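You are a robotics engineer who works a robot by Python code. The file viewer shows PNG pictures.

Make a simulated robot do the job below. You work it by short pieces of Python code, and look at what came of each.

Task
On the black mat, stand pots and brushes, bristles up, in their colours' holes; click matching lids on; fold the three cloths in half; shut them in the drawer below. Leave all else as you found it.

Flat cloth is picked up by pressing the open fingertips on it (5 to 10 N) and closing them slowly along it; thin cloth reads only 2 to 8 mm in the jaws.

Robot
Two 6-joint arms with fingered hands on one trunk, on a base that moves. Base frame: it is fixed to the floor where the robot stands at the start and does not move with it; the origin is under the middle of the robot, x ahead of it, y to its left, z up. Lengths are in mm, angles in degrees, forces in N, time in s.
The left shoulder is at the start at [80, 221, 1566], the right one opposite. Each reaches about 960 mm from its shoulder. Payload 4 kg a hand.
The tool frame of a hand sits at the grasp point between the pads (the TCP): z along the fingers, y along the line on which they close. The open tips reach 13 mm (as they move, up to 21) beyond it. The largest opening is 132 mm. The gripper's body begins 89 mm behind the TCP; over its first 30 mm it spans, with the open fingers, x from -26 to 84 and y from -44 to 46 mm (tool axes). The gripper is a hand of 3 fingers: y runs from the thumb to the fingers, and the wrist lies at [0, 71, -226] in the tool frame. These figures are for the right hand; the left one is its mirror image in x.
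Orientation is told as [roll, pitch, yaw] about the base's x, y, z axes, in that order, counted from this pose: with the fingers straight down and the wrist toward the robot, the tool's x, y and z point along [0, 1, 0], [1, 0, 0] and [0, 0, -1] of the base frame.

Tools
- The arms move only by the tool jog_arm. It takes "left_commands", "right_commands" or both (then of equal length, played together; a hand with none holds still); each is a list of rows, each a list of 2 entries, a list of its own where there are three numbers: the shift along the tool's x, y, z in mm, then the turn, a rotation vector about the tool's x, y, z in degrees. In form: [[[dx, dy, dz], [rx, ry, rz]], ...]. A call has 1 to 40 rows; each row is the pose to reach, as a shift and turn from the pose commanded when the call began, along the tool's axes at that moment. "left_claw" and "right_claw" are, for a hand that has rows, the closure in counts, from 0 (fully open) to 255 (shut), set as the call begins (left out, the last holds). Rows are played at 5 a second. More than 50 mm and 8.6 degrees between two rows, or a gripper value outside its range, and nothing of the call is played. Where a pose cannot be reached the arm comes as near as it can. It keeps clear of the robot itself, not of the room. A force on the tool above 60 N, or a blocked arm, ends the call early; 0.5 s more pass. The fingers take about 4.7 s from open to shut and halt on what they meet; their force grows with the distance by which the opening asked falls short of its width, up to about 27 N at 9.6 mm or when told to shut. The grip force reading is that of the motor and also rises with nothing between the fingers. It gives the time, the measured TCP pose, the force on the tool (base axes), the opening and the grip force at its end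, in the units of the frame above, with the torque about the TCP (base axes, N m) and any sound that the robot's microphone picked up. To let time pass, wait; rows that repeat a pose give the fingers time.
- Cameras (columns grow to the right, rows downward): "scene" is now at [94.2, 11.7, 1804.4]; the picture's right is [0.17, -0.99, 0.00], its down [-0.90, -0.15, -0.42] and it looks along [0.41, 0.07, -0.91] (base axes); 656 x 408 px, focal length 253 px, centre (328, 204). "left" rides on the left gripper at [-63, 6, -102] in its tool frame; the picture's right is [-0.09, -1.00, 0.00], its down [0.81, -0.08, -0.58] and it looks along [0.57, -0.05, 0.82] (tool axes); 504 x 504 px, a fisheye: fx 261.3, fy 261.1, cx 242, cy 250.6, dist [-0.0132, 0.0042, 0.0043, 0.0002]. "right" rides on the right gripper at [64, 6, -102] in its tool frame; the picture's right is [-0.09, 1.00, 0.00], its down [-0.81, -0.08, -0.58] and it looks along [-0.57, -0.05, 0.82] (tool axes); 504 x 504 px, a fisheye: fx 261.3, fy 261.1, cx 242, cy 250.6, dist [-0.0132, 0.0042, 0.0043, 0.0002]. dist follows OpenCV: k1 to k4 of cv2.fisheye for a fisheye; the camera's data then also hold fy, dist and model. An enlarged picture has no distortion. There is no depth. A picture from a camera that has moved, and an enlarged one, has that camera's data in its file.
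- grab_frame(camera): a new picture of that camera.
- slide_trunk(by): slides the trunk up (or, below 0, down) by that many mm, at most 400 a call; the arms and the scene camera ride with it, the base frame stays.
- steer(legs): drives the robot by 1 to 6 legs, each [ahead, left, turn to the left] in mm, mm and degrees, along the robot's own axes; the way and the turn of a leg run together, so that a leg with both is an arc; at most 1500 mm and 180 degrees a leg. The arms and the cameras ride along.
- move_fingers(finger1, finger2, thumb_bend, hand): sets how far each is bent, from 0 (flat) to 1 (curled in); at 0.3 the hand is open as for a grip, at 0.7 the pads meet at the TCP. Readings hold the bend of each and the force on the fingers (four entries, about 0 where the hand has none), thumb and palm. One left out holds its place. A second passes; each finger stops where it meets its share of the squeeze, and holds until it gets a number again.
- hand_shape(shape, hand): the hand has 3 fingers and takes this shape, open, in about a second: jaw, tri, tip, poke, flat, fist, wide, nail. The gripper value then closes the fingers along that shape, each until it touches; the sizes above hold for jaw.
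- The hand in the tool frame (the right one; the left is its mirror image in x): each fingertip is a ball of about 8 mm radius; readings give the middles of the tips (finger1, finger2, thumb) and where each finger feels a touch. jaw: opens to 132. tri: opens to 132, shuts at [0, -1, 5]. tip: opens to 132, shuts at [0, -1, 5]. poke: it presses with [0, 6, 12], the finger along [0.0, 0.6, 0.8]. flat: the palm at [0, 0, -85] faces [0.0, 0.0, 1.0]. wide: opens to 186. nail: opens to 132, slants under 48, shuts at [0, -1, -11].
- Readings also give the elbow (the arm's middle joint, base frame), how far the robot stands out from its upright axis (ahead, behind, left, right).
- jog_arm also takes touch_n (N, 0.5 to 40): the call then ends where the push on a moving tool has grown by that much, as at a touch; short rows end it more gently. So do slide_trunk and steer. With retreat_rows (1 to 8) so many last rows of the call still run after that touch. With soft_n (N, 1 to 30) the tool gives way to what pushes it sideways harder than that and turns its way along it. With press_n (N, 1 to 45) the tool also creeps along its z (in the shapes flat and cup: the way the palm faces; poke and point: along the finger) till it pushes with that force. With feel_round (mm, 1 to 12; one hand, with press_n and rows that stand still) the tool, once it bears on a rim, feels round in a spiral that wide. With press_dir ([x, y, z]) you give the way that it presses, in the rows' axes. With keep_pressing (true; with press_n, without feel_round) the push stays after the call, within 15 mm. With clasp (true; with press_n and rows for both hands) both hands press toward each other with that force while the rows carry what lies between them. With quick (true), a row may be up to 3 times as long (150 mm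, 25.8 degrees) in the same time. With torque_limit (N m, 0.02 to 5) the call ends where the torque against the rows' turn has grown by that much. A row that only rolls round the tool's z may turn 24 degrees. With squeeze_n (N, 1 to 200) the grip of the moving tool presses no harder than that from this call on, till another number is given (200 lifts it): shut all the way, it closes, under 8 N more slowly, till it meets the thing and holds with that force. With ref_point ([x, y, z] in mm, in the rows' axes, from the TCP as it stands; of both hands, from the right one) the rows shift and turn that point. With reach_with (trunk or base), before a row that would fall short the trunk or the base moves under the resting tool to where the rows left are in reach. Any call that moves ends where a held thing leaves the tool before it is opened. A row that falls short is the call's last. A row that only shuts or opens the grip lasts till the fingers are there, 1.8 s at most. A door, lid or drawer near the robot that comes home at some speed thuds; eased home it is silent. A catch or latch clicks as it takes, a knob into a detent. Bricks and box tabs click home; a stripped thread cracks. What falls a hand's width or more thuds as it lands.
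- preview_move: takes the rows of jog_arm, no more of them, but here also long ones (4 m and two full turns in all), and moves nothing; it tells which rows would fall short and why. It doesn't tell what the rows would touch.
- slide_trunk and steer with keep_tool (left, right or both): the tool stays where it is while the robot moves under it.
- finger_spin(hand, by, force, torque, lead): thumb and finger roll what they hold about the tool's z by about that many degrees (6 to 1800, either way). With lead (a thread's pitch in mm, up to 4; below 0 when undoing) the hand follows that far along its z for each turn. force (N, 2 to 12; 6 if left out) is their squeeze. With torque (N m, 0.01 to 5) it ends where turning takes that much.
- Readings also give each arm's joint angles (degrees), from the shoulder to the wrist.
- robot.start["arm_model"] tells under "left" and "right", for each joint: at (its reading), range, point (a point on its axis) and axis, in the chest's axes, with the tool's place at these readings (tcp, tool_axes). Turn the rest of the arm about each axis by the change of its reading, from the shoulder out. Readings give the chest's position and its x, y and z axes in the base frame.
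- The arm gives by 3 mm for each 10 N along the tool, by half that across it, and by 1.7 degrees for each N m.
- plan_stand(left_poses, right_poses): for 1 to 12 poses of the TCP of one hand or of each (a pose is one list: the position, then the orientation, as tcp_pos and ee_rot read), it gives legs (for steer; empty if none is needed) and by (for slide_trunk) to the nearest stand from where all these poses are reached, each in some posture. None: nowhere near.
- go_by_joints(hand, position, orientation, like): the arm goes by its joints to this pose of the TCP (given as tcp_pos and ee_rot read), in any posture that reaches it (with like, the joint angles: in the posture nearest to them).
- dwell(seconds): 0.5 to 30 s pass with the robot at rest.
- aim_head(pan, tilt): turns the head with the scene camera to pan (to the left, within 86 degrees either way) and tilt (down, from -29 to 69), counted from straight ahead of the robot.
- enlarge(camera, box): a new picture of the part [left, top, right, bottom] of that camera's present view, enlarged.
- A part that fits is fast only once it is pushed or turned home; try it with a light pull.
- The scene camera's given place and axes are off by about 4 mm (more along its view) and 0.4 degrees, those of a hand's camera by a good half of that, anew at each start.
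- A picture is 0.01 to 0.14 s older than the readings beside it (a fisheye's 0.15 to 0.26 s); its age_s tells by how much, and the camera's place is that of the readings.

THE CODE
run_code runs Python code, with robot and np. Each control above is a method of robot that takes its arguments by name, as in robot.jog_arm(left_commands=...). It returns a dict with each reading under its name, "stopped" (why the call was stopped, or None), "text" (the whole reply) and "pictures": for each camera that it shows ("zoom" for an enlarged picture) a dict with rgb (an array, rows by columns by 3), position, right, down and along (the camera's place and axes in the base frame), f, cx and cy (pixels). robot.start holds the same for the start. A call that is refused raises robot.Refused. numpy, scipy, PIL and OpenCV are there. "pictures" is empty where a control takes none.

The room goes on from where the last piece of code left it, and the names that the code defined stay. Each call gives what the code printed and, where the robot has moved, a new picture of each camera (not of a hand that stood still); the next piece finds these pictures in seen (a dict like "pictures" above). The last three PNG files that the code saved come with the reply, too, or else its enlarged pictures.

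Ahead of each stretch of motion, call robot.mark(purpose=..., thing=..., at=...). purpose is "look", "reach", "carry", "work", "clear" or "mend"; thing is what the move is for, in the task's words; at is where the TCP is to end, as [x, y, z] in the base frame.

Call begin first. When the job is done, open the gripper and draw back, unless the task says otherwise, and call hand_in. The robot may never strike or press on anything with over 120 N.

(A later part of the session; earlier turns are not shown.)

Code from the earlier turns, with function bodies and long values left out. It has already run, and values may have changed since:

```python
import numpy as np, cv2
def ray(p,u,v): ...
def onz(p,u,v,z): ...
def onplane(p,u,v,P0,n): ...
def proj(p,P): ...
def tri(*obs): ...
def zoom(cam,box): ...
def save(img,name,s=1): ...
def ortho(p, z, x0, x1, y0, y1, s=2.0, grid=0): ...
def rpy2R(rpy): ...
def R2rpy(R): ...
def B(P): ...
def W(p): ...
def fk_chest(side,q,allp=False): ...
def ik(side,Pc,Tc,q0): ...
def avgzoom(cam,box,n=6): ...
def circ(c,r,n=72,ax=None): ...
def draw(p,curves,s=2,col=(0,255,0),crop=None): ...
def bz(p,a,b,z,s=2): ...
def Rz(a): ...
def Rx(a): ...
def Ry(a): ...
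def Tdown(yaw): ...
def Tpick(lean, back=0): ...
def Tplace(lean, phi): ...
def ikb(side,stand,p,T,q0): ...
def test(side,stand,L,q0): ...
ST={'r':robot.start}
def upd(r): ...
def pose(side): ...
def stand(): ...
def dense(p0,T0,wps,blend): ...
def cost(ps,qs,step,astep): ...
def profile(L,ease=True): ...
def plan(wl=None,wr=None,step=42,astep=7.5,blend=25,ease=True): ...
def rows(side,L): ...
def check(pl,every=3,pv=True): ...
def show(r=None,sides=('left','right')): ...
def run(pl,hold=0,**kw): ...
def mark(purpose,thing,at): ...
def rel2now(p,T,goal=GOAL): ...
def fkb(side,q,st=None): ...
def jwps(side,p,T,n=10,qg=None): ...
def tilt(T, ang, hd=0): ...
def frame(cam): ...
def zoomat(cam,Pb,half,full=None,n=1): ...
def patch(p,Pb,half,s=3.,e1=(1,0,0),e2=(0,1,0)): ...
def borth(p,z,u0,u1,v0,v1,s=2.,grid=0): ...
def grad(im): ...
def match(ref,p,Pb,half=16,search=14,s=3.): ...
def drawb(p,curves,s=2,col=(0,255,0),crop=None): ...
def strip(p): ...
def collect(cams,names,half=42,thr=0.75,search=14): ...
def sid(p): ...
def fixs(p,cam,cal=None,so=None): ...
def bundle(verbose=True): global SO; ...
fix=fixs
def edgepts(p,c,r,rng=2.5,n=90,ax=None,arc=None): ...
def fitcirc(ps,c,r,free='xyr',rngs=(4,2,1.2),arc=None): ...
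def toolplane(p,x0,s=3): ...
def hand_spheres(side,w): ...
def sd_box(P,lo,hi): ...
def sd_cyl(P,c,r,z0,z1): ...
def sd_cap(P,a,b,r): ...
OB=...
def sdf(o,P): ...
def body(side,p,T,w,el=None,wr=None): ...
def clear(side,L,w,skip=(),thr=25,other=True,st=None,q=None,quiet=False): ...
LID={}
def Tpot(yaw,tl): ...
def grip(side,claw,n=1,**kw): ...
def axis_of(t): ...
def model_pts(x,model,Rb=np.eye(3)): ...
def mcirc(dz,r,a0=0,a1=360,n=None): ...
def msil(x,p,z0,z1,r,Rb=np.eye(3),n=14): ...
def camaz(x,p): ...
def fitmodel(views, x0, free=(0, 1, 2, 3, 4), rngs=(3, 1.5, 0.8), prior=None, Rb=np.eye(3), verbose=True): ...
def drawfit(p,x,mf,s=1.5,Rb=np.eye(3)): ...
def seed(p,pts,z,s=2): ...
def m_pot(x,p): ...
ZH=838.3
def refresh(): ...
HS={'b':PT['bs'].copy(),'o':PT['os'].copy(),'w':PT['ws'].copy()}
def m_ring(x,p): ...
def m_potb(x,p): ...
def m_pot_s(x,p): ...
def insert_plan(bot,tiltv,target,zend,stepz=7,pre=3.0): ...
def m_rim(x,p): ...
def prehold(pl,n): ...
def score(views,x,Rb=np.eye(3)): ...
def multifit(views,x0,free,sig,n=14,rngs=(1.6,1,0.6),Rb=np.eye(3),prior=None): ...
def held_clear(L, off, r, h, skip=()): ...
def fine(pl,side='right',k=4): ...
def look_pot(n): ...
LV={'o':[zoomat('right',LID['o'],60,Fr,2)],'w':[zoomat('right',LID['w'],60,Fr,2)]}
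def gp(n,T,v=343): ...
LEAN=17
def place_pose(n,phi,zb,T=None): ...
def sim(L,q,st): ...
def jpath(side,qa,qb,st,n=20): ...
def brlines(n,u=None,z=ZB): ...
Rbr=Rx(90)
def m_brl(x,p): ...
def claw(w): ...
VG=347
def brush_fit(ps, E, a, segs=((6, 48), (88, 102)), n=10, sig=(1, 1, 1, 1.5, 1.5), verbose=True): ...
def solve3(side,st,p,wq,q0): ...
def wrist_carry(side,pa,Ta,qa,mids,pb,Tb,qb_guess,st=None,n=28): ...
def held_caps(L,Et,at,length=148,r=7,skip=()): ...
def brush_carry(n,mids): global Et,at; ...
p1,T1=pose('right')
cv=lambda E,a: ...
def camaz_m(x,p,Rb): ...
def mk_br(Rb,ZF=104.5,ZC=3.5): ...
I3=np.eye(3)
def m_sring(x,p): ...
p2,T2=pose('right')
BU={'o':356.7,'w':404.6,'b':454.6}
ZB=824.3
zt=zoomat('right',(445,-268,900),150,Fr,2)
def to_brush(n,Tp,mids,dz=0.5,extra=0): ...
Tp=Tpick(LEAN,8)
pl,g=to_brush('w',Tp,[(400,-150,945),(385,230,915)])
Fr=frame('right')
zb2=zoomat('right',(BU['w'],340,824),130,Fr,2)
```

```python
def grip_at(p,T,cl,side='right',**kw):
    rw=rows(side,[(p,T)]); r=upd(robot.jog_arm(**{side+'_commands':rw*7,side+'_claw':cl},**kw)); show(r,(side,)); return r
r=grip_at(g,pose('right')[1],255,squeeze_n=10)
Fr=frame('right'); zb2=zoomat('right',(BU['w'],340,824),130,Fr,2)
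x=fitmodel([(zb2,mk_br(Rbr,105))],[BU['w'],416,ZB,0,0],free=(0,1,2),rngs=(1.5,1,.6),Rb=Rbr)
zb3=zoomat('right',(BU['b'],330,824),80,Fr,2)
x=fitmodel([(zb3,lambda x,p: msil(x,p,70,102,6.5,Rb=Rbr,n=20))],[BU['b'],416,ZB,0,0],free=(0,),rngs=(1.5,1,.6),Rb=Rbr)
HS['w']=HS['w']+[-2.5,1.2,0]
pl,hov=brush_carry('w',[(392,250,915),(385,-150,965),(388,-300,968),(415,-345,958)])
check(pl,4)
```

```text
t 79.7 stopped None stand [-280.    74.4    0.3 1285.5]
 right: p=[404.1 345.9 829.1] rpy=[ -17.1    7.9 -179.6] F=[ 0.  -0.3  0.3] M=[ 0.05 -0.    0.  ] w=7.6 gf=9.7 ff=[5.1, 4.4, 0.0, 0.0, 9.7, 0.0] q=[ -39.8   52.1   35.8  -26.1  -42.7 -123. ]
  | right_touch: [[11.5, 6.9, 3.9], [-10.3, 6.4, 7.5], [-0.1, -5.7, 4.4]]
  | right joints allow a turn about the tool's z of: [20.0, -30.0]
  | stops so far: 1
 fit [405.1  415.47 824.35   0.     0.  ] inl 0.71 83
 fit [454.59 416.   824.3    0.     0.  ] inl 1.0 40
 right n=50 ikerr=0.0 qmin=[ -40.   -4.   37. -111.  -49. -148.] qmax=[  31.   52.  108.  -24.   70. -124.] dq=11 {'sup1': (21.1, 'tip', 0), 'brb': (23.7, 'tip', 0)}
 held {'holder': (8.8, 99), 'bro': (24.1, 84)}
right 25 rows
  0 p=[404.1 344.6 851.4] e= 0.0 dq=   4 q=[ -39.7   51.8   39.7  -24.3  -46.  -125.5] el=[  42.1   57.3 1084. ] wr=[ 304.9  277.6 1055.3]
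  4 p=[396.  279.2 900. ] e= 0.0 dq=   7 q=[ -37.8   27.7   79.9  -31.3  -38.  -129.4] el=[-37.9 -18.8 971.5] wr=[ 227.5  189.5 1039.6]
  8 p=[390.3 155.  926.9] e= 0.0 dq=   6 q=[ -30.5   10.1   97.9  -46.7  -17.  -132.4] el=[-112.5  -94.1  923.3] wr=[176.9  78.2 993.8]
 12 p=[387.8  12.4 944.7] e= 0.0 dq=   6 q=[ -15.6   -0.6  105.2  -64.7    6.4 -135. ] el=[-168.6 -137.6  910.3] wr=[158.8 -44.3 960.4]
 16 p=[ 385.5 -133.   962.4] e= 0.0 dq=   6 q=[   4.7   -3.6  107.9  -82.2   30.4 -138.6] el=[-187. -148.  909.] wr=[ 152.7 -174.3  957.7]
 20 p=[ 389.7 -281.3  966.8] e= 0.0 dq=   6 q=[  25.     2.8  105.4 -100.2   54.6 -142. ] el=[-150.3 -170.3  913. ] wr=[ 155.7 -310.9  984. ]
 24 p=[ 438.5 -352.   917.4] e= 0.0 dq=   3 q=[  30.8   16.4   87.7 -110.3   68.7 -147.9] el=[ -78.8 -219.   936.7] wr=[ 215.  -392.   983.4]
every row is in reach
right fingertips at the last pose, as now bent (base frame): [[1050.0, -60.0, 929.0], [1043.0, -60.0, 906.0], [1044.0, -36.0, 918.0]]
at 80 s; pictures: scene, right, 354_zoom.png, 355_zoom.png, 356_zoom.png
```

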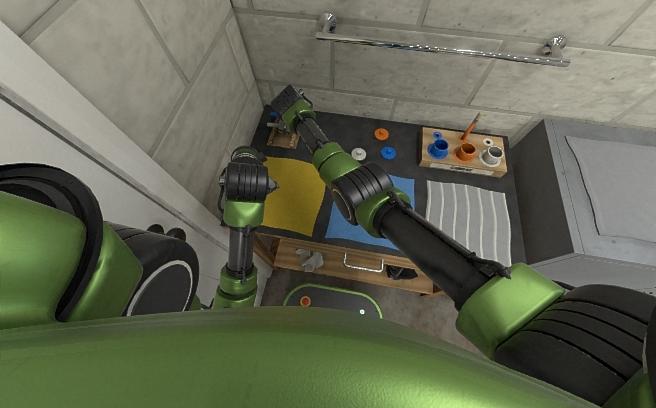

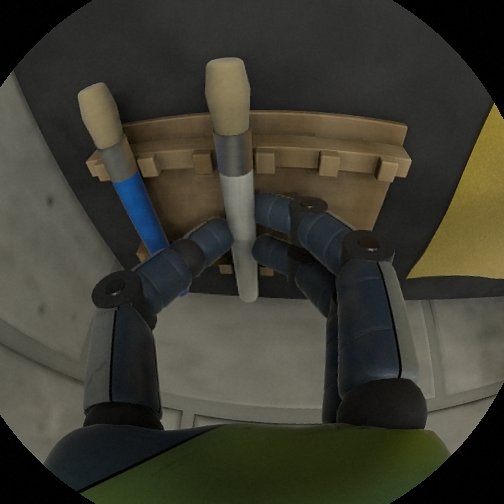

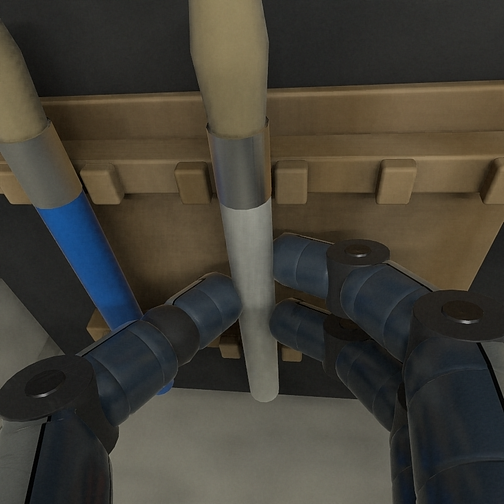

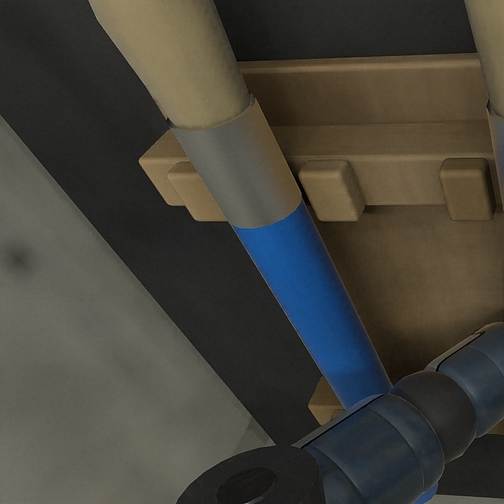

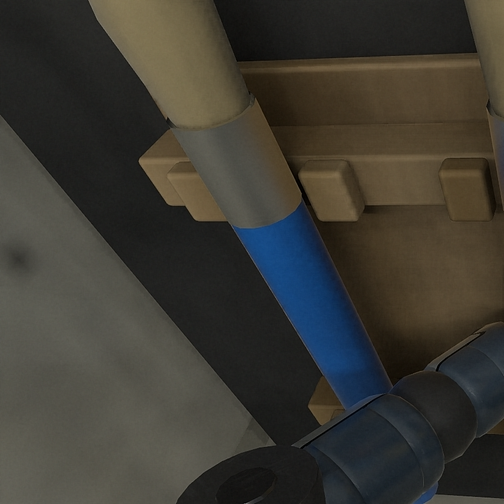

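```python
def look_brush(n):
    Fr=frame('right'); p1,T1=pose('right'); E=p1+T1@Et
    zh=zoomat('right',p1-[0,0,15],130,Fr,2); ze=zoomat('right',E,45,Fr,3)
    xr=multifit([(ze,m_sring)],np.r_[HS[n][:2],ZH,0,0],(0,1),[2,2,1,1,1],n=10,rngs=(2.5,1.5,.8))
    m=mk_br(I3,105); xb=multifit([(zh,m),(ze,m)],np.r_[E+[1.5,0,0],0,-.5],(0,1,2,3,4),[1.2,1,1,.7,.7],n=12)
    cs=lambda p:[P for P,N in model_pts(xb,m(xb,p))]+[circ(xr[:3],16.2),circ(xr[:3],7.5)]
    save(np.hstack([drawb(zh,cs(zh),1.5),drawb(ze,cs(ze),1.5)]),'a.png'); print('pred',E)
    return xb,xr
mark('carry','white brush',hov)
r=run(pl,hold=2)
xb,xr=look_brush('w')
```

```text
t 86.2 stopped None stand [-280.5   72.1    0.3 1285.5]
 right: p=[ 436.1 -351.8  919.2] rpy=[ 73.   -0.1 -98.1] F=[-0.1  1.9 -1.7] M=[-0.09 -0.26 -0.33] w=7.6 gf=10.2 ff=[5.1, 4.6, 0.0, 0.1, 10.2, 0.0] q=[  30.9   15.8   89.1 -110.6   68.9 -147.2]
  | right_touch: [[11.5, 6.9, 3.3], [-11.2, 6.0, 6.3], [-0.4, -5.6, 5.2]]
  | right joints allow a turn about the tool's z of: [100.0, -50.0]
  | stops so far: 1
  score 8.52 [ 443.15 -353.24  838.3     0.      0.  ]
  score 8.52 [ 443.15 -353.24  838.3     0.      0.  ]
  score 8.52 [ 443.15 -353.24  838.3     0.      0.  ]
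  score 5.97 [ 442.52 -351.29  849.66    0.46   -0.62]
  score 5.96 [ 442.53 -351.29  849.61    0.46   -0.6 ]
  score 5.96 [ 442.52 -351.29  849.64    0.46   -0.62]
pred [ 440.8 -352.4  849.1]
at 86 s; pictures: scene, right, a.png
```

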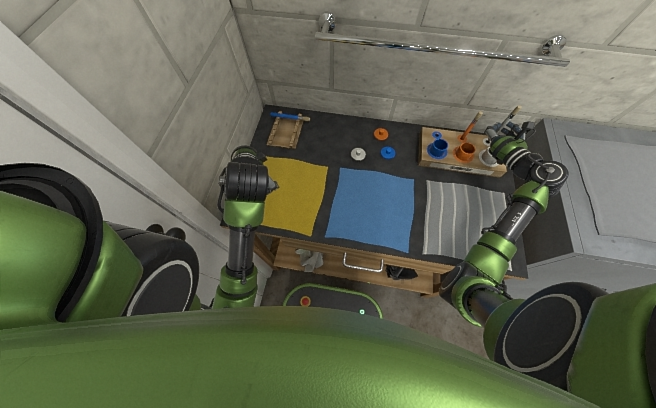

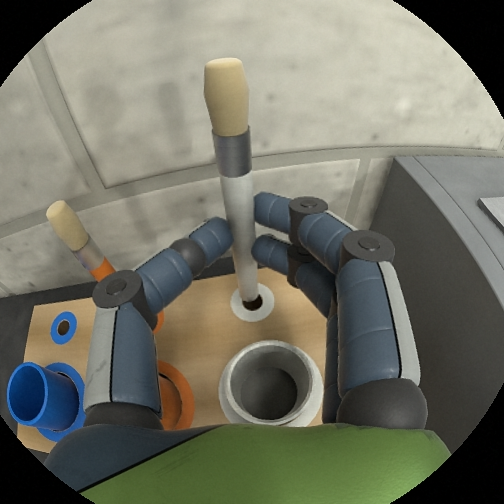

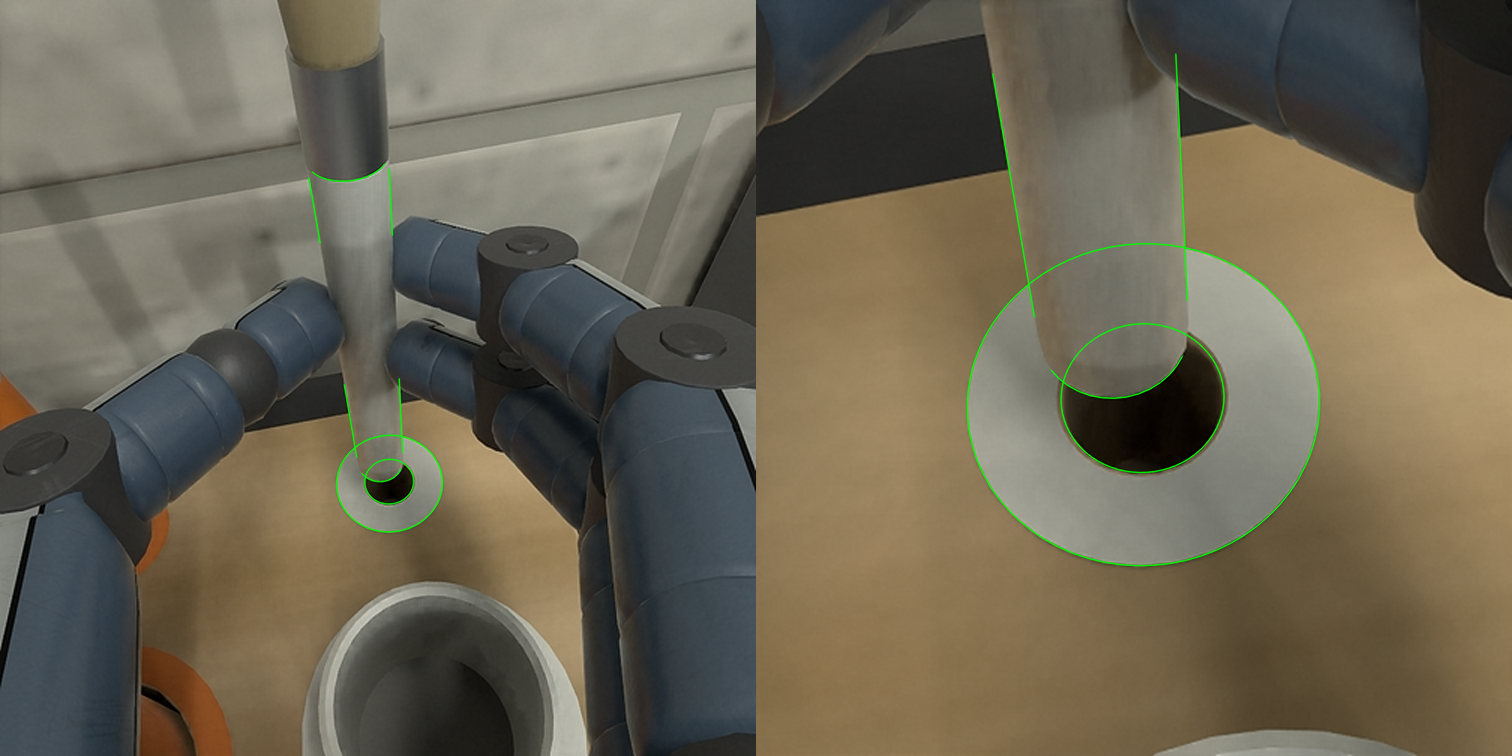

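```python
def put_brush(n,name,xb,tgt):
    p1,T1=pose('right'); Eb=T1.T@(xb[:3]-p1)
    pl=insert_plan(xb[:3],xb[3:],(*tgt,ZH),808.3,pre=3.5); clear('right',pl['right'],10,thr=12)
    mark('carry',name,pl['right'][-1][0]); r=run(pl,touch_n=4)
    p2,T2=pose('right'); E=p2+T2@Eb; print('end',E)
    if E[2]<812:
        mark('clear',name,p2); grip('right',claw(28)); OB['br'+n]=('cap',(tgt[0],tgt[1],815),(tgt[0],tgt[1],950),7.5)
Fr=frame('right'); zo=zoomat('right',HS['b'],36,Fr,2); print('bs',fitcirc([zo],HS['b']*[1,1,0]+[0,0,ZH],16.2,'xyr',(3,1.2,.8)))
put_brush('w','white brush',xb,(443.4,-353.2))
```

```text
bs (array([ 443.1, -185.6,  838.3]), np.float64(16.09149157894978), 1.0, 90)
 right n=10 ikerr=0.0 qmin=[  31.   16.   82. -111.   67. -154.] qmax=[  31.   16.   88. -109.   69. -147.] dq=1 {'potw': (3.6, 'fing', 9)}
t 88.9 stopped None stand [-280.5   72.1    0.3 1285.5]
 right: p=[ 437.8 -353.1  877.7] rpy=[ 72.7  -0.7 -98.1] F=[ 0.2  1.6 -1.3] M=[-0.08 -0.22 -0.26] w=7.6 gf=9.6 ff=[5.2, 4.4, 0.1, 0.0, 10.3, 0.1] q=[  30.8   15.6   82.9 -108.8   66.8 -153.8]
  | right_touch: [[10.8, 6.9, 4.1], [-10.5, 6.9, 6.9], [0.2, -5.9, 5.1]]
  | right joints allow a turn about the tool's z of: [110.0, -40.0]
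  | stops so far: 1
end [ 443.7 -353.3  808.1]
t 90.2 stopped None stand [-280.6   72.1    0.3 1285.5]
 right: p=[ 437.7 -353.2  877.8] rpy=[ 72.6  -0.7 -98.1] F=[-0.1  1.7 -1.3] M=[-0.09 -0.22 -0.29] w=26.4 gf=0.1 ff=[0.1, 0.1, 0.0, 0.0, 0.0, 0.0] q=[  30.8   15.5   82.9 -108.8   66.8 -153.7]
  | right joints allow a turn about the tool's z of: [110.0, -40.0]
  | stops so far: 1
[[11.7, 22.2, 5.8], [-11.8, 22.2, 4.9], [-0.3, -22.8, 4.0]]
at 90 s; pictures: scene, right, 368_zoom.png, 369_zoom.png
```

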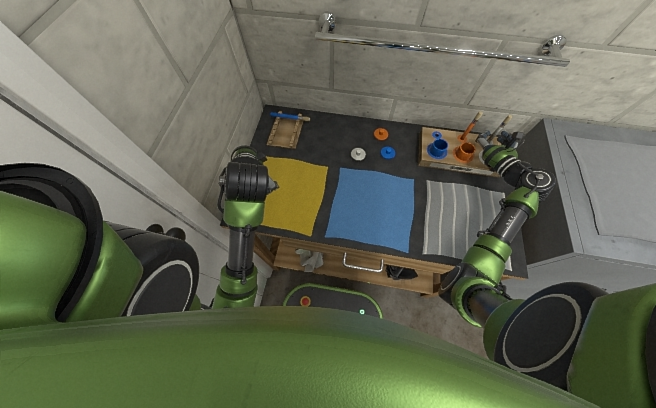

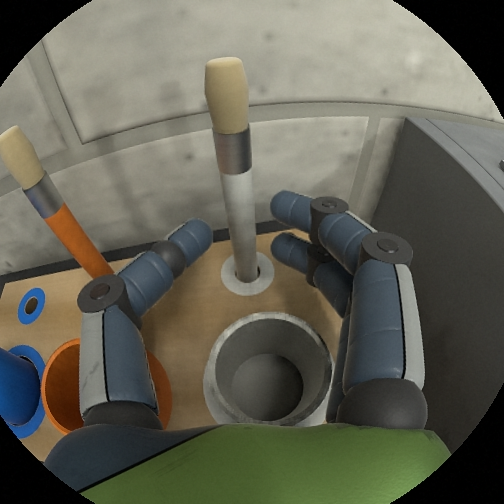

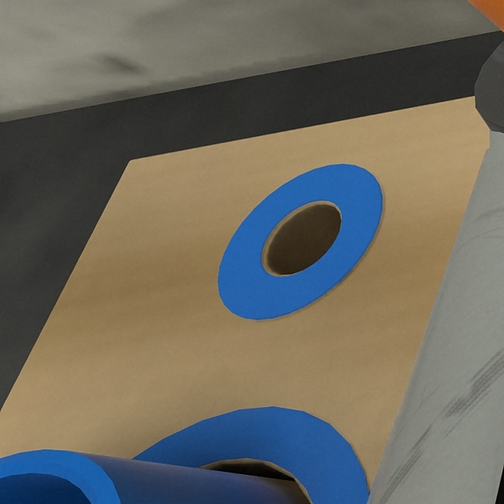

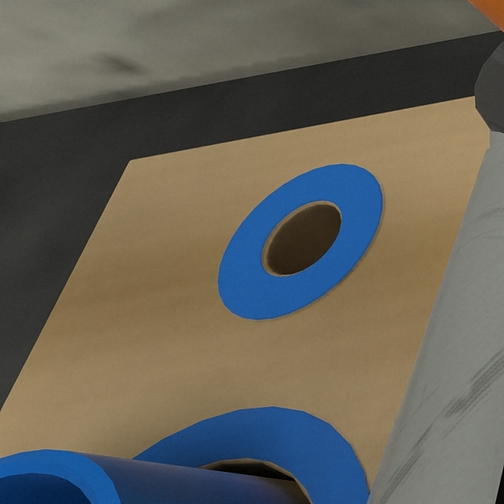

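```python
st=stand(); DZ=52; stl=(st[0],st[1]+2,st[2],st[3]-DZ)
for bk in (10,12,14):
    T=Tpick(LEAN,bk); g=gp('b',T,VG)+[0,0,.5]; print(bk,end=''); clear('right',[(g,T),(g+[-2,-2,24],T),(g+[-6,-4,40],T)],24,skip=['brb'],thr=20,st=stl,q=np.array([-40,50,0,40,-25,-45,-125]),other=False)
Tp=Tpick(LEAN,12); g=gp('b',Tp,VG)+[0,0,0.5]
p0,T0=pose('right'); pa=p0-T0[:,2]*42+[0,0,26]; hv=g+[-3,-2,24+DZ]
wp=[(p0-T0[:,2]*12+[0,0,4],T0),(pa,T0)]+wrist_carry('right',pa,T0,np.array(ST['r']['right_joint angles']),[(380,-290,935),(380,-150,950),(410,230,925)],hv,Tp,[-38,55,0,35,-25,-45,-125])
pl=plan(wr=wp,blend=10,step=42,astep=7); clear('right',fine(pl,k=2),27); check(pl,5)
```

```text
10 right n=3 ikerr=3.3 qmin=[ -38.   60.   12.  -32.  -46. -128.] qmax=[ -38.   68.   34.  -24.  -33. -118.] dq=13 {'rack': (4.1, 'tip', 0), 'sup2': (5.0, 'tip', 0), 'mat': (6.6, 'tip', 0), 'wall': (16.6, 'fing', 0), 'sup1': (17.4, 'tip', 0)}
12 right n=3 ikerr=0.0 qmin=[ -38.   58.   14.  -34.  -46. -128.] qmax=[ -38.   66.   37.  -25.  -33. -116.] dq=17 {'rack': (3.4, 'tip', 0), 'sup2': (4.9, 'tip', 0), 'mat': (5.9, 'tip', 0), 'sup1': (17.4, 'tip', 0), 'wall': (18.8, 'fing', 0)}
14 right n=3 ikerr=0.0 qmin=[ -38.   56.   24.  -33.  -46. -127.] qmax=[ -38.   61.   40.  -27.  -36. -119.] dq=10 {'rack': (2.8, 'tip', 0), 'sup2': (4.7, 'tip', 0), 'mat': (5.3, 'tip', 0), 'sup1': (17.4, 'tip', 0)}
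 right n=48 ikerr=0.1 qmin=[ -38.   -4.   30. -110.  -43. -172.] qmax=[  32.   61.  107.  -19.   70. -125.] dq=42 {'potw': (6.1, 'fing', 0), 'brw': (7.3, 'tip', 0), 'poto': (17.3, 'fing', 0), 'wall': (21.4, 'fing', 47)}
right 24 rows
  0 p=[ 420.3 -350.7  891.9] e= 0.0 dq=   5 q=[  31.4   13.3   88.1 -110.    68.4 -150.7] el=[ -96.3 -212.7  929.6] wr=[ 197.4 -389.5  960.3]
  5 p=[ 380.1 -186.9  945.9] e= 0.0 dq=   6 q=[  14.    -2.8  106.6  -91.7   44.7 -141. ] el=[-182.7 -153.8  909.2] wr=[ 148.7 -234.8  954.9]
 10 p=[391.8  -0.6 940.2] e= 0.0 dq=   6 q=[ -12.3   -0.6  103.4  -69.6   14.6 -135.3] el=[-168.5 -141.7  910.3] wr=[165.1 -67.1 950.1]
 15 p=[406.  179.2 928.3] e= 0.0 dq=   6 q=[ -31.    13.9   92.7  -47.9  -14.4 -130.1] el=[-93.6 -83.3 930.9] wr=[195.5  92.8 992.6]
 20 p=[442.1 319.8 909.4] e= 0.0 dq=   9 q=[ -37.6   42.    59.8  -30.4  -38.2 -125.7] el=[  18.2   22.3 1033. ] wr=[ 288.4  232.7 1066.5]
 23 p=[450.7 343.6 905.2] e= 0.0 dq=   9 q=[ -38.1   60.5   30.2  -27.5  -42.  -124.7] el=[  68.2   65.  1134.7] wr=[ 336.7  277.6 1101.6]
every row is in reach
right fingertips at the last pose, as now bent (base frame): [[889.0, 621.0, 892.0], [883.0, 642.0, 900.0], [929.0, 640.0, 907.0]]
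at 91 s; pictures: scene
```

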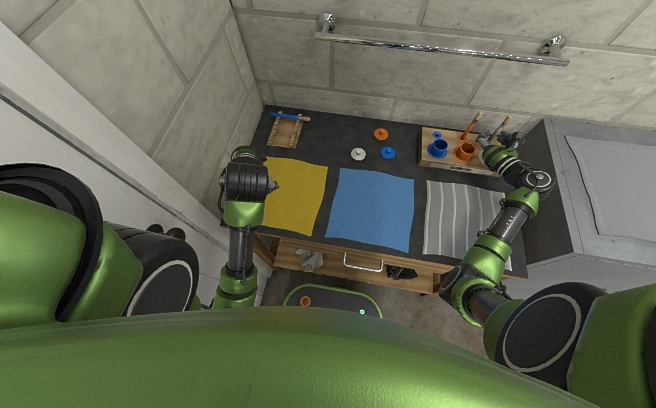

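```python
DZ=68; Tp=Tpick(LEAN,13); g=gp('b',Tp,VG)+[0,0,0.6]; hv=g+[0.5,0,DZ]
wp=[(p0-T0[:,2]*12+[0,0,4],T0),(pa,T0)]+wrist_carry('right',pa,T0,np.array(ST['r']['right_joint angles']),[(380,-290,935),(380,-150,950),(410,230,920)],hv,Tp,[-38,55,0,35,-25,-45,-125])
pl=plan(wr=wp,blend=10,step=42,astep=7); clear('right',pl['right'],27)
t=robot.preview_move(right_commands=rows('right',pl['right']))['text']; print(t[:200])
if t.startswith('every'):
    mark('reach','blue brush',g)
    L=pl['right']; r=run({'right':L},right_claw=claw(26))
    print('offset',pose('right')[0]-g)
```

```text
right n=24 ikerr=0.0 qmin=[ -38.   -4.   26. -110.  -40. -151.] qmax=[  32.   62.  107.  -30.   70. -122.] dq=11 {'potw': (7.4, 'fing', 0), 'brw': (11.1, 'tip', 0), 'wall': (19.1, 'fing', 23), 'poto': (22.4, 'fing', 0)}
every row is in reach
right fingertips at the last pose, as now bent (base frame): [[892.0, 623.0, 884.0], [886.0, 645.0, 892.0], [932.0, 643.0, 899.0]]
t 96.7 stopped None stand [-279.9   74.3    0.3 1285.5]
 right: p=[455.4 345.5 898.6] rpy=[ -16.9   13.  -179.9] F=[ 0.3 -0.7  0.3] M=[0.07 0.09 0.03] w=25.1 gf=0.1 ff=[0.0, 0.0, 0.0, 0.0, 0.1, 0.0] q=[ -38.1   59.8   30.6  -28.8  -40.9 -124. ]
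  | right joints allow a turn about the tool's z of: [10.0, -20.0]
  | stops so far: 1
offset [ 1.8 -0.2 69.3]
at 97 s; pictures: scene, right
```

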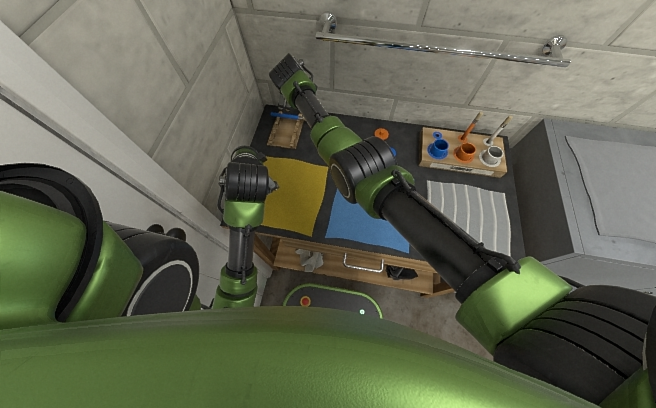

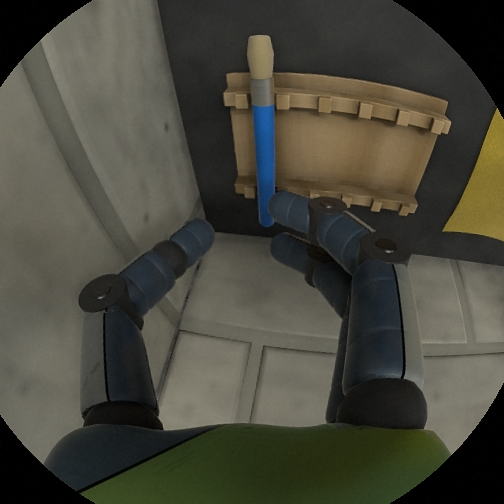

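```python
r=upd(robot.slide_trunk(by=-68)); show(r); print('offset',pose('right')[0]-g)
if np.linalg.norm(pose('right')[0]-g)<5:
    r=grip_at(g,pose('right')[1],255,squeeze_n=10)
    Fr=frame('right'); zb2=zoomat('right',(BU['b'],340,824),130,Fr,2)
    x=fitmodel([(zb2,mk_br(Rbr,105))],[BU['b'],416,ZB,0,0],free=(0,1,2),rngs=(1.5,1,.6),Rb=Rbr)
    HS['b']=np.array([443.0,-183.2,ZH])
    pl,hov=brush_carry('b',[(425,260,905),(425,-60,950)])
    check(pl,4); save(drawb(zb2,brlines('b',BU['b'],ZB),1.2),'a.png')
```

```text
t 98.0 stopped None stand [-279.6   74.4    0.3 1217.1]
 left: p=[144.6 327.8 848.9] rpy=[  13.1   15.2 -137.9] F=[-0.2  1.  -0.2] M=[-0.13 -0.04 -0.05] w=53.8 gf=0.1 ff=[0.0, 0.1, 0.0, 0.0, 0.0, 0.0] q=[  -4.   -15.4  146.8  -28.   -80.9 -139.8]
 right: p=[455.6 345.2 831. ] rpy=[ -16.9   12.9 -179.9] F=[ 0.4 -0.5  0.5] M=[0.04 0.1  0.04] w=25.1 gf=0.0 ff=[0.0, 0.0, 0.0, 0.0, 0.1, 0.0] q=[ -38.1   59.8   31.   -28.7  -41.2 -124.2]
  | stops so far: 1
offset [ 2.  -0.4  1.7]
t 99.4 stopped None stand [-280.    74.4    0.3 1217.4]
 right: p=[453.5 346.1 828.9] rpy=[ -16.9   12.9 -179.9] F=[ 0.5 -0.4 -0.1] M=[0.08 0.07 0.04] w=7.6 gf=10.2 ff=[5.6, 4.0, 0.1, 0.0, 9.8, 0.1] q=[ -38.2   59.5   31.1  -28.8  -41.1 -123.9]
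  | right_touch: [[10.7, 7.1, 4.6], [-11.1, 7.9, 6.8], [0.0, -5.3, 4.4]]
  | right joints allow a turn about the tool's z of: [10.0, -20.0]
  | stops so far: 1
 fit [454.72 415.72 823.99   0.     0.  ] inl 0.99 84
 right n=48 ikerr=0.0 qmin=[ -38.    6.   32. -130.  -48. -130.] qmax=[  11.   60.  111.  -26.   60. -117.] dq=15 {'sup1': (20.2, 'tip', 0), 'wall': (22.6, 'fing', 0)}
 held {'holder': (8.8, 95)}
right 24 rows
  0 p=[451.6 344.8 851.1] e= 0.0 dq=   4 q=[ -38.2   59.    35.2  -26.7  -44.6 -126.6] el=[  65.3   65.1 1057.7] wr=[ 334.6  279.  1045.8]
  4 p=[434.  292.5 890.6] e= 0.0 dq=   7 q=[ -37.8   34.2   76.4  -35.8  -37.4 -128.5] el=[-10.8   2.4 929.2] wr=[ 251.4  208.  1014.8]
  8 p=[425. 196. 914.] e= 0.0 dq=   6 q=[ -32.7   18.3   92.6  -55.4  -16.7 -127. ] el=[-72.2 -63.1 873.8] wr=[206.8 118.2 961.4]
 12 p=[425.   85.1 929.6] e= 0.0 dq=   7 q=[ -21.     9.   100.1  -78.1    6.2 -124.5] el=[-111.6 -111.9  853.3] wr=[200.8  10.  930.6]
 16 p=[425.1 -26.1 945.1] e= 0.0 dq=   6 q=[  -6.2    5.5  106.7  -99.7   29.2 -123.1] el=[-127.8 -138.6  848.1] wr=[ 200.9 -101.3  942.9]
 20 p=[ 431.6 -134.6  943.3] e= 0.0 dq=   6 q=[   6.6    8.2  110.4 -121.1   51.6 -121.4] el=[-110.8 -156.9  851.9] wr=[ 205.6 -191.6  982.8]
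 23 p=[ 438.7 -182.6  917.2] e= 0.0 dq=   3 q=[  10.6   10.2  107.8 -128.4   58.9 -124.1] el=[ -99.1 -165.5  855.4] wr=[ 215.2 -222.6  983.2]
every row is in reach
right fingertips at the last pose, as now bent (base frame): [[1015.0, 105.0, 925.0], [1007.0, 104.0, 902.0], [1008.0, 129.0, 914.0]]
at 99 s; pictures: scene, right, left, a.png
```

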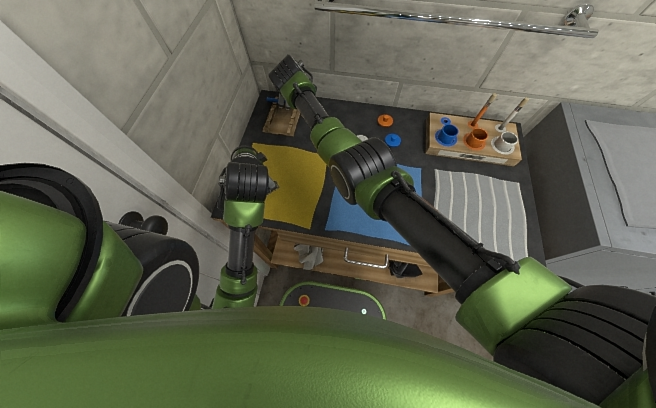

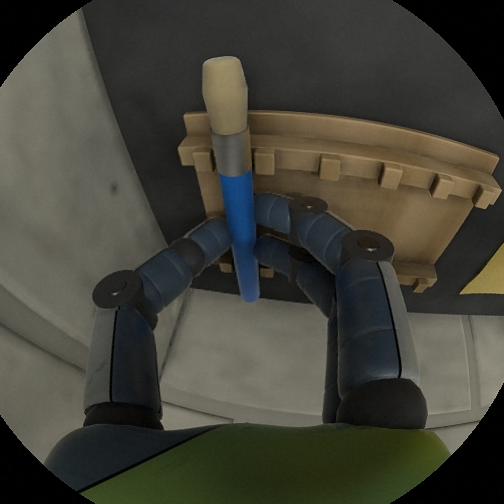

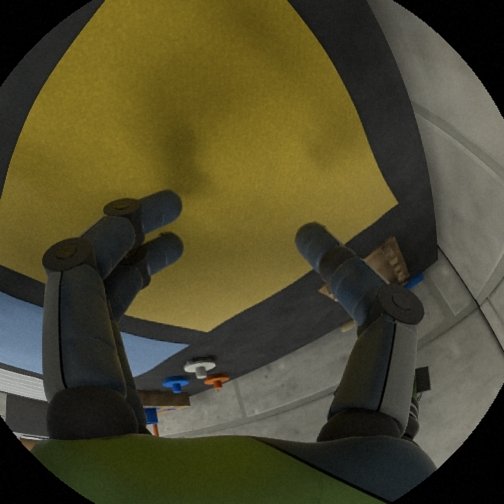

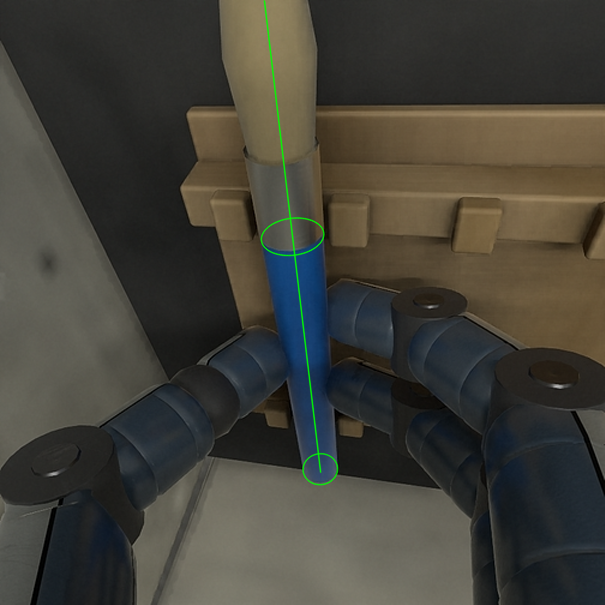

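```python
mark('carry','blue brush',hov)
r=run(pl,hold=2)
xb,xr=look_brush('b')
```

```text
t 105.4 stopped None stand [-280.6   72.7    0.3 1217.4]
 right: p=[ 437.1 -183.   915.5] rpy=[ 73.    0.4 -98.2] F=[-0.1  1.5 -1.8] M=[-0.06 -0.28 -0.26] w=7.9 gf=9.9 ff=[5.4, 4.5, 0.1, 0.0, 10.5, 0.1] q=[  10.6    9.7  108.4 -128.2   58.5 -123.9]
  | right_touch: [[10.6, 7.2, 4.1], [-10.4, 6.5, 7.1], [0.0, -6.4, 5.5]]
  | right joints allow a turn about the tool's z of: [70.0, -60.0]
  | stops so far: 1
  score 8.03 [ 444.61 -182.43  838.3     0.      0.  ]
  score 8.03 [ 444.61 -182.44  838.3     0.      0.  ]
  score 8.03 [ 444.61 -182.44  838.3     0.      0.  ]
  score 6.22 [ 442.76 -182.69  846.3     0.58   -0.48]
  score 6.22 [ 442.74 -182.69  846.36    0.58   -0.5 ]
  score 6.22 [ 442.74 -182.7   846.34    0.58   -0.49]
pred [ 441.4 -183.1  845.6]
at 105 s; pictures: scene, right, a.png
```

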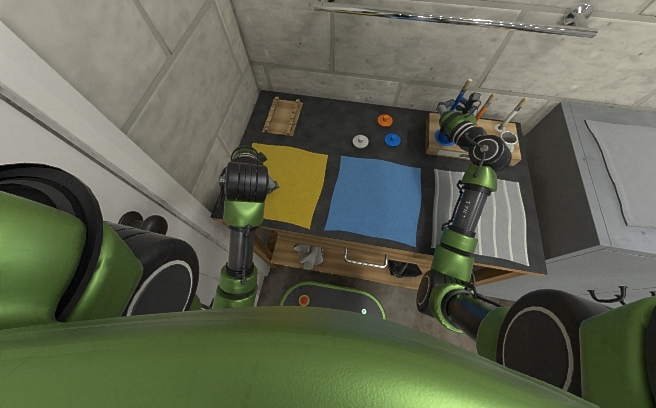

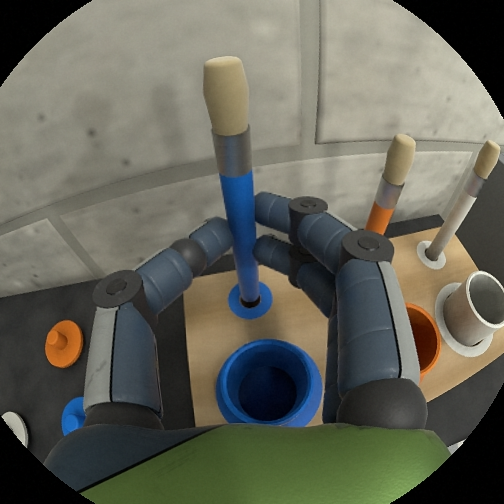

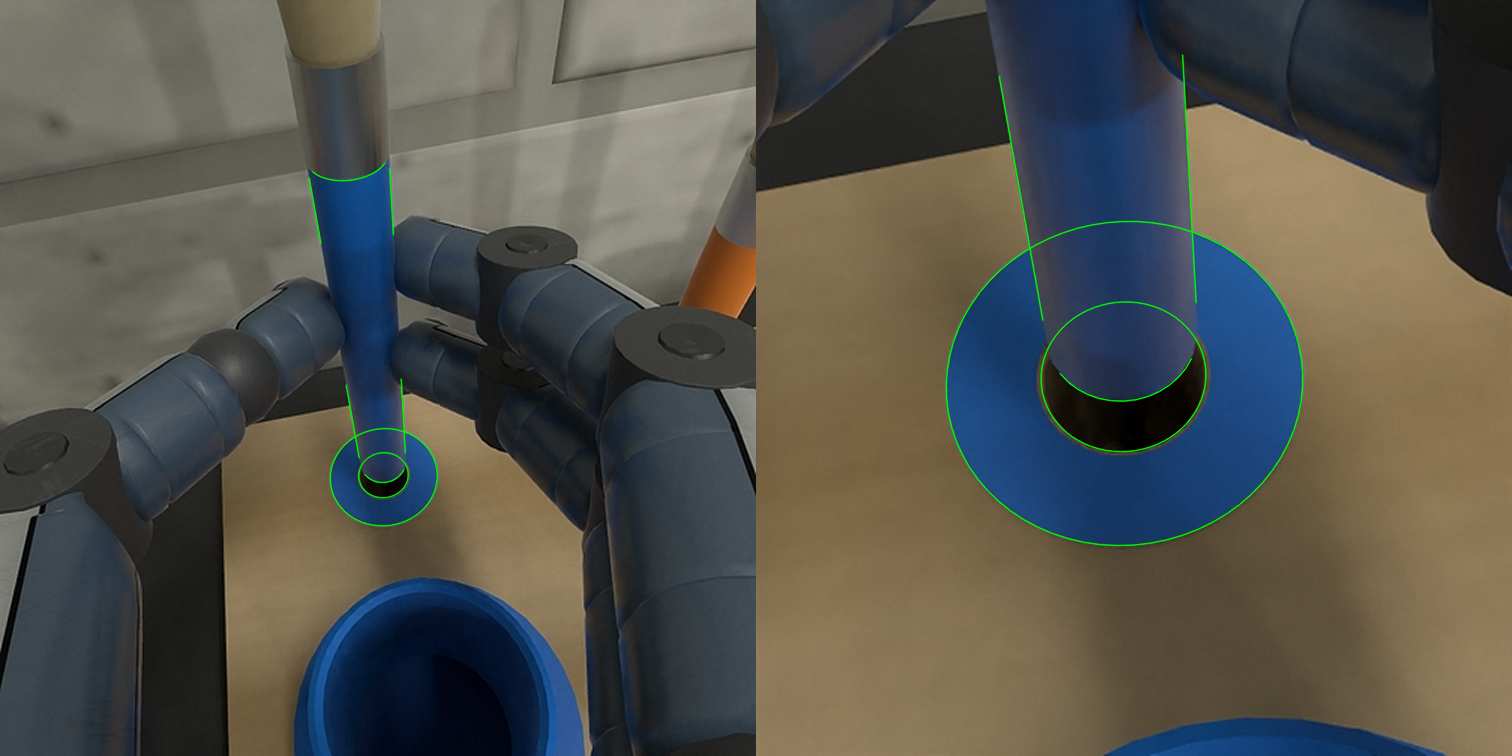

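```python
put_brush('b','blue brush',xb,(444.7,-182.6))
Fl=frame('left'); Fr=frame('right'); Fs=frame('scene')
zl=zoomat('left',(375,20,815),42,Fl,4); save(zl,'a.png',2)
zro=zoomat('right',LID['o'],42,Fr,3); save(zro,'b.png',1.5)
zsl=zoomat('scene',(390,15,815),55,Fs,4); save(zsl,'c.png',2)
```

```text
right n=9 ikerr=0.0 qmin=[  10.    9.  103. -129.   55. -129.] qmax=[  10.   10.  108. -126.   58. -124.] dq=1 {'potb': (3.1, 'fing', 8)}
t 107.8 stopped None stand [-280.8   72.6    0.3 1217.4]
 right: p=[ 439.7 -182.5  877.4] rpy=[ 72.7  -0.4 -98.2] F=[ 0.2  1.3 -1.5] M=[-0.07 -0.21 -0.21] w=7.9 gf=10.0 ff=[5.7, 4.3, 0.0, 0.0, 10.4, 0.0] q=[  10.3    8.3  103.9 -126.    55.2 -129.3]
  | right_touch: [[11.7, 6.9, 4.1], [-11.3, 7.1, 7.1], [0.2, -6.5, 5.1]]
  | right joints allow a turn about the tool's z of: [60.0, -60.0]
  | stops so far: 1
end [ 444.8 -183.   808.2]
t 108.9 stopped None stand [-280.7   72.7    0.3 1217.4]
 right: p=[ 439.7 -182.5  877.4] rpy=[ 72.7  -0.4 -98.2] F=[-0.3  1.6 -1.5] M=[-0.08 -0.26 -0.26] w=26.4 gf=0.1 ff=[0.0, 0.1, 0.0, 0.0, 0.0, 0.0] q=[  10.3    8.3  103.9 -126.    55.2 -129.3]
  | right joints allow a turn about the tool's z of: [60.0, -60.0]
  | stops so far: 1
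[[11.1, 22.2, 6.0], [-12.7, 20.9, 4.8], [-0.6, -23.1, 4.2]]
at 109 s; pictures: scene, right, a.png, b.png, c.png
```

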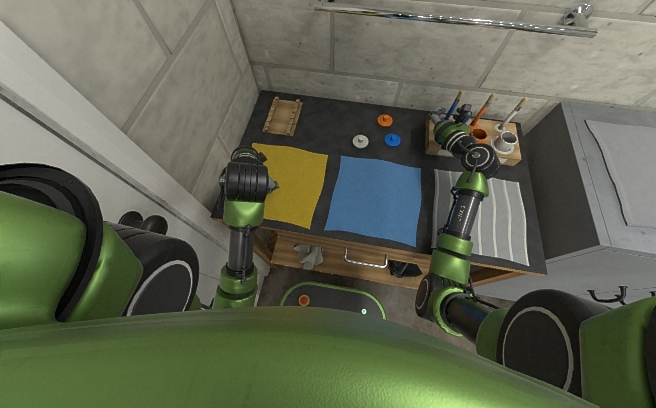

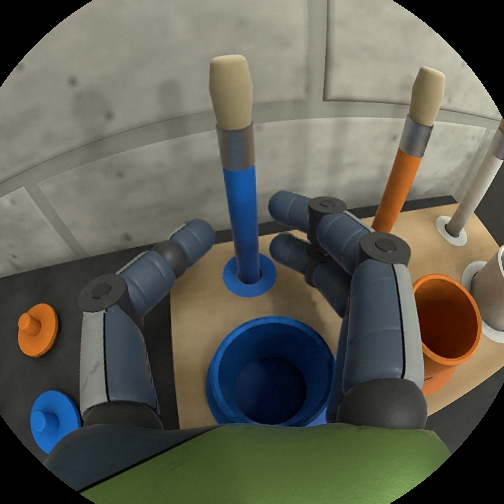

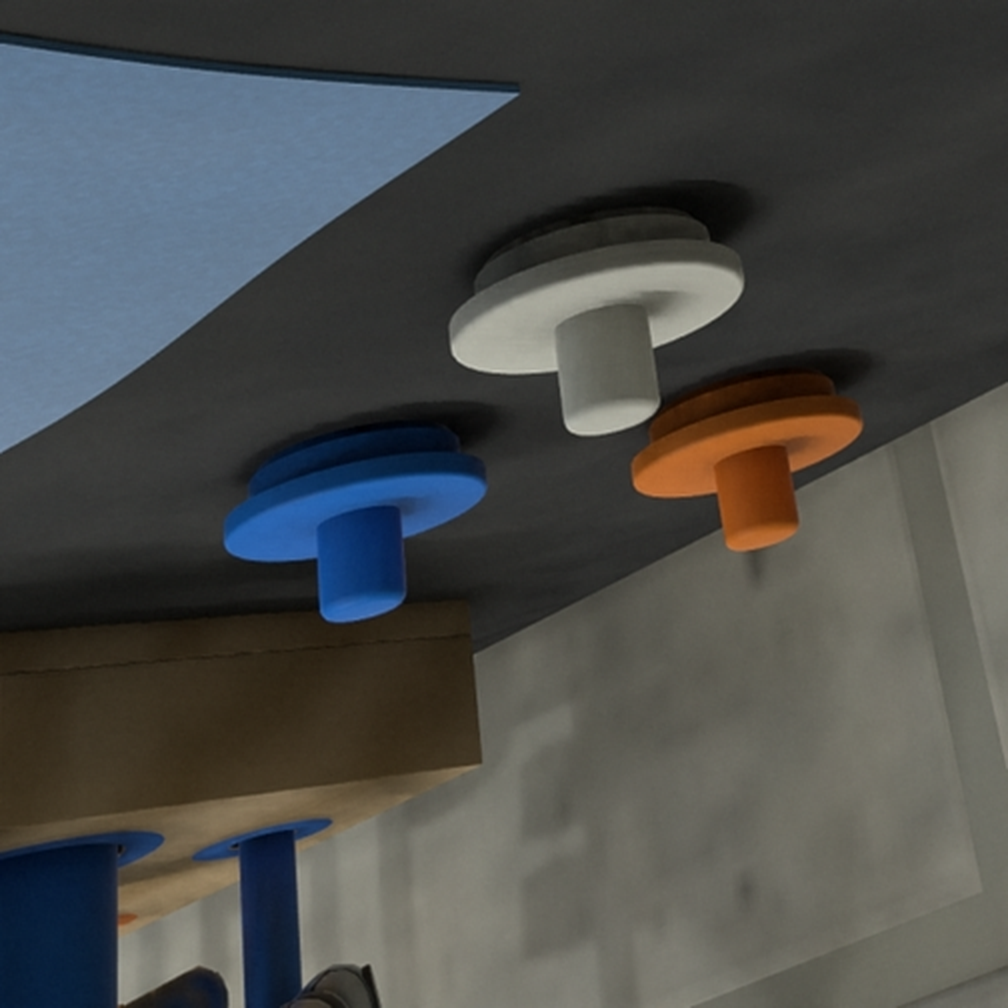

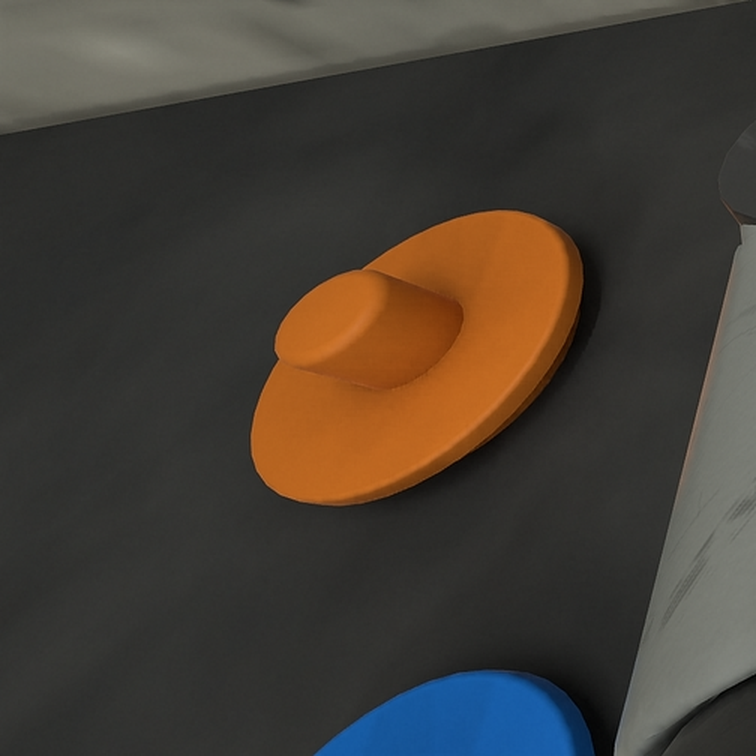

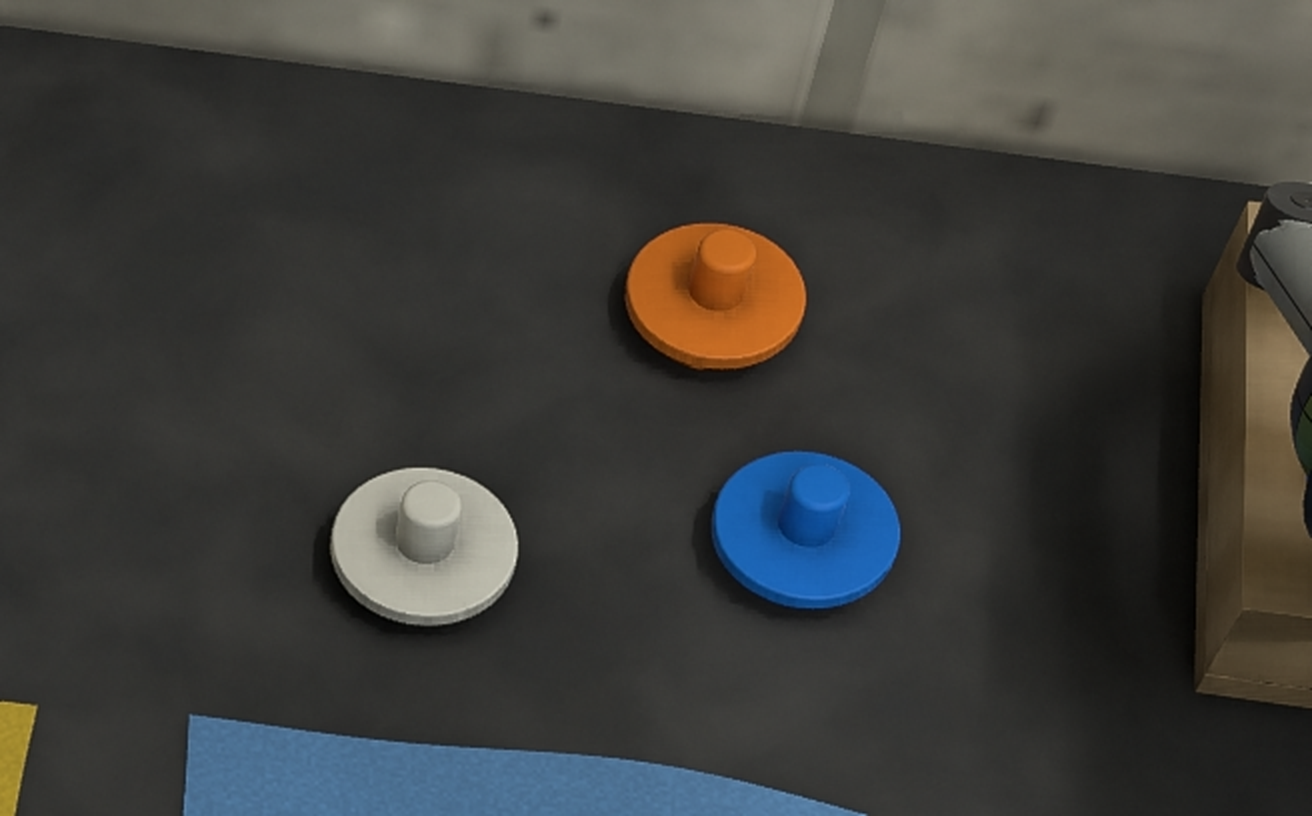

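```python
def m_lid(x,p,R=25,hk=18,rk=7.5):
    a=camaz(x,p); return [mcirc(-0.5,R,a+95,a+265),mcirc(-3.6,R,a-70,a+70)]+msil(x,p,3,hk-3,rk,n=10)
for n in 'wob':
    x=multifit([(zsl,lambda x,p:m_lid(x,p)[:2]),(zl,lambda x,p:m_lid(x,p)[1:])]+([(zro,lambda x,p:m_lid(x,p)[:2])] if n=='o' else []),np.r_[LID[n][:2],815,0,0],(0,1,2),[1.5,1.5,1,1,1],n=8)
    LID[n]=x[:3].copy()
for n in 'ow': x=multifit([(fix(LV[n][0],'right'),lambda x,p:m_lid(x,p)[:2])],np.r_[LID[n],0,0],(0,1,2),[1,1,1,1,1],n=6)
c=LID['w']; d=B(zl['position'])-c; d[2]=0; d/=np.linalg.norm(d); e2=np.cross([0,0,1],d)
im=patch(zl,c,32,12,e1=(0,0,1),e2=e2)
for k_ in range(-30,31,5):
    cv2.line(im,(0,int((32-k_)*12)),(im.shape[1],int((32-k_)*12)),(0,140,0),1); cv2.putText(im,str(k_),(2,int((32-k_)*12)-2),0,.45,(255,255,0),1)
    cv2.line(im,(int((32-k_)*12),0),(int((32-k_)*12),im.shape[0]),(0,140,0),1); cv2.putText(im,str(k_),(int((32-k_)*12)+2,12),0,.45,(255,255,0),1)
save(im,'a.png',1.3); print(LID)
```

```text
score 10.12 [340.1   73.4  812.78   0.     0.  ]
  score 10.12 [340.12  73.37 812.77   0.     0.  ]
  score 10.12 [340.06  73.4  812.81   0.     0.  ]
  score 6.51 [441.03   3.52 812.89   0.     0.  ]
  score 6.18 [439.48   2.68 812.98   0.     0.  ]
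  score 6.16 [439.44   2.67 812.98   0.     0.  ]
  score 7.78 [363.57 -27.57 812.53   0.     0.  ]
  score 7.78 [363.57 -27.56 812.53   0.     0.  ]
  score 7.37 [359.94 -26.77 816.84   0.     0.  ]
  score 8.87 [440.54   3.3  812.54   0.     0.  ]
  score 8.87 [440.53   3.3  812.55   0.     0.  ]
  score 8.87 [440.53   3.3  812.56   0.     0.  ]
  score 12.31 [339.35  73.31 812.12   0.     0.  ]
  score 12.31 [339.35  73.31 812.12   0.     0.  ]
  score 12.31 [339.35  73.3  812.13   0.     0.  ]
{'w': array([340.1,  73.4, 812.8]), 'o': array([441. ,   3.5, 812.9]), 'b': array([363.6, -27.6, 812.5])}
at 109 s; pictures: a.png
```

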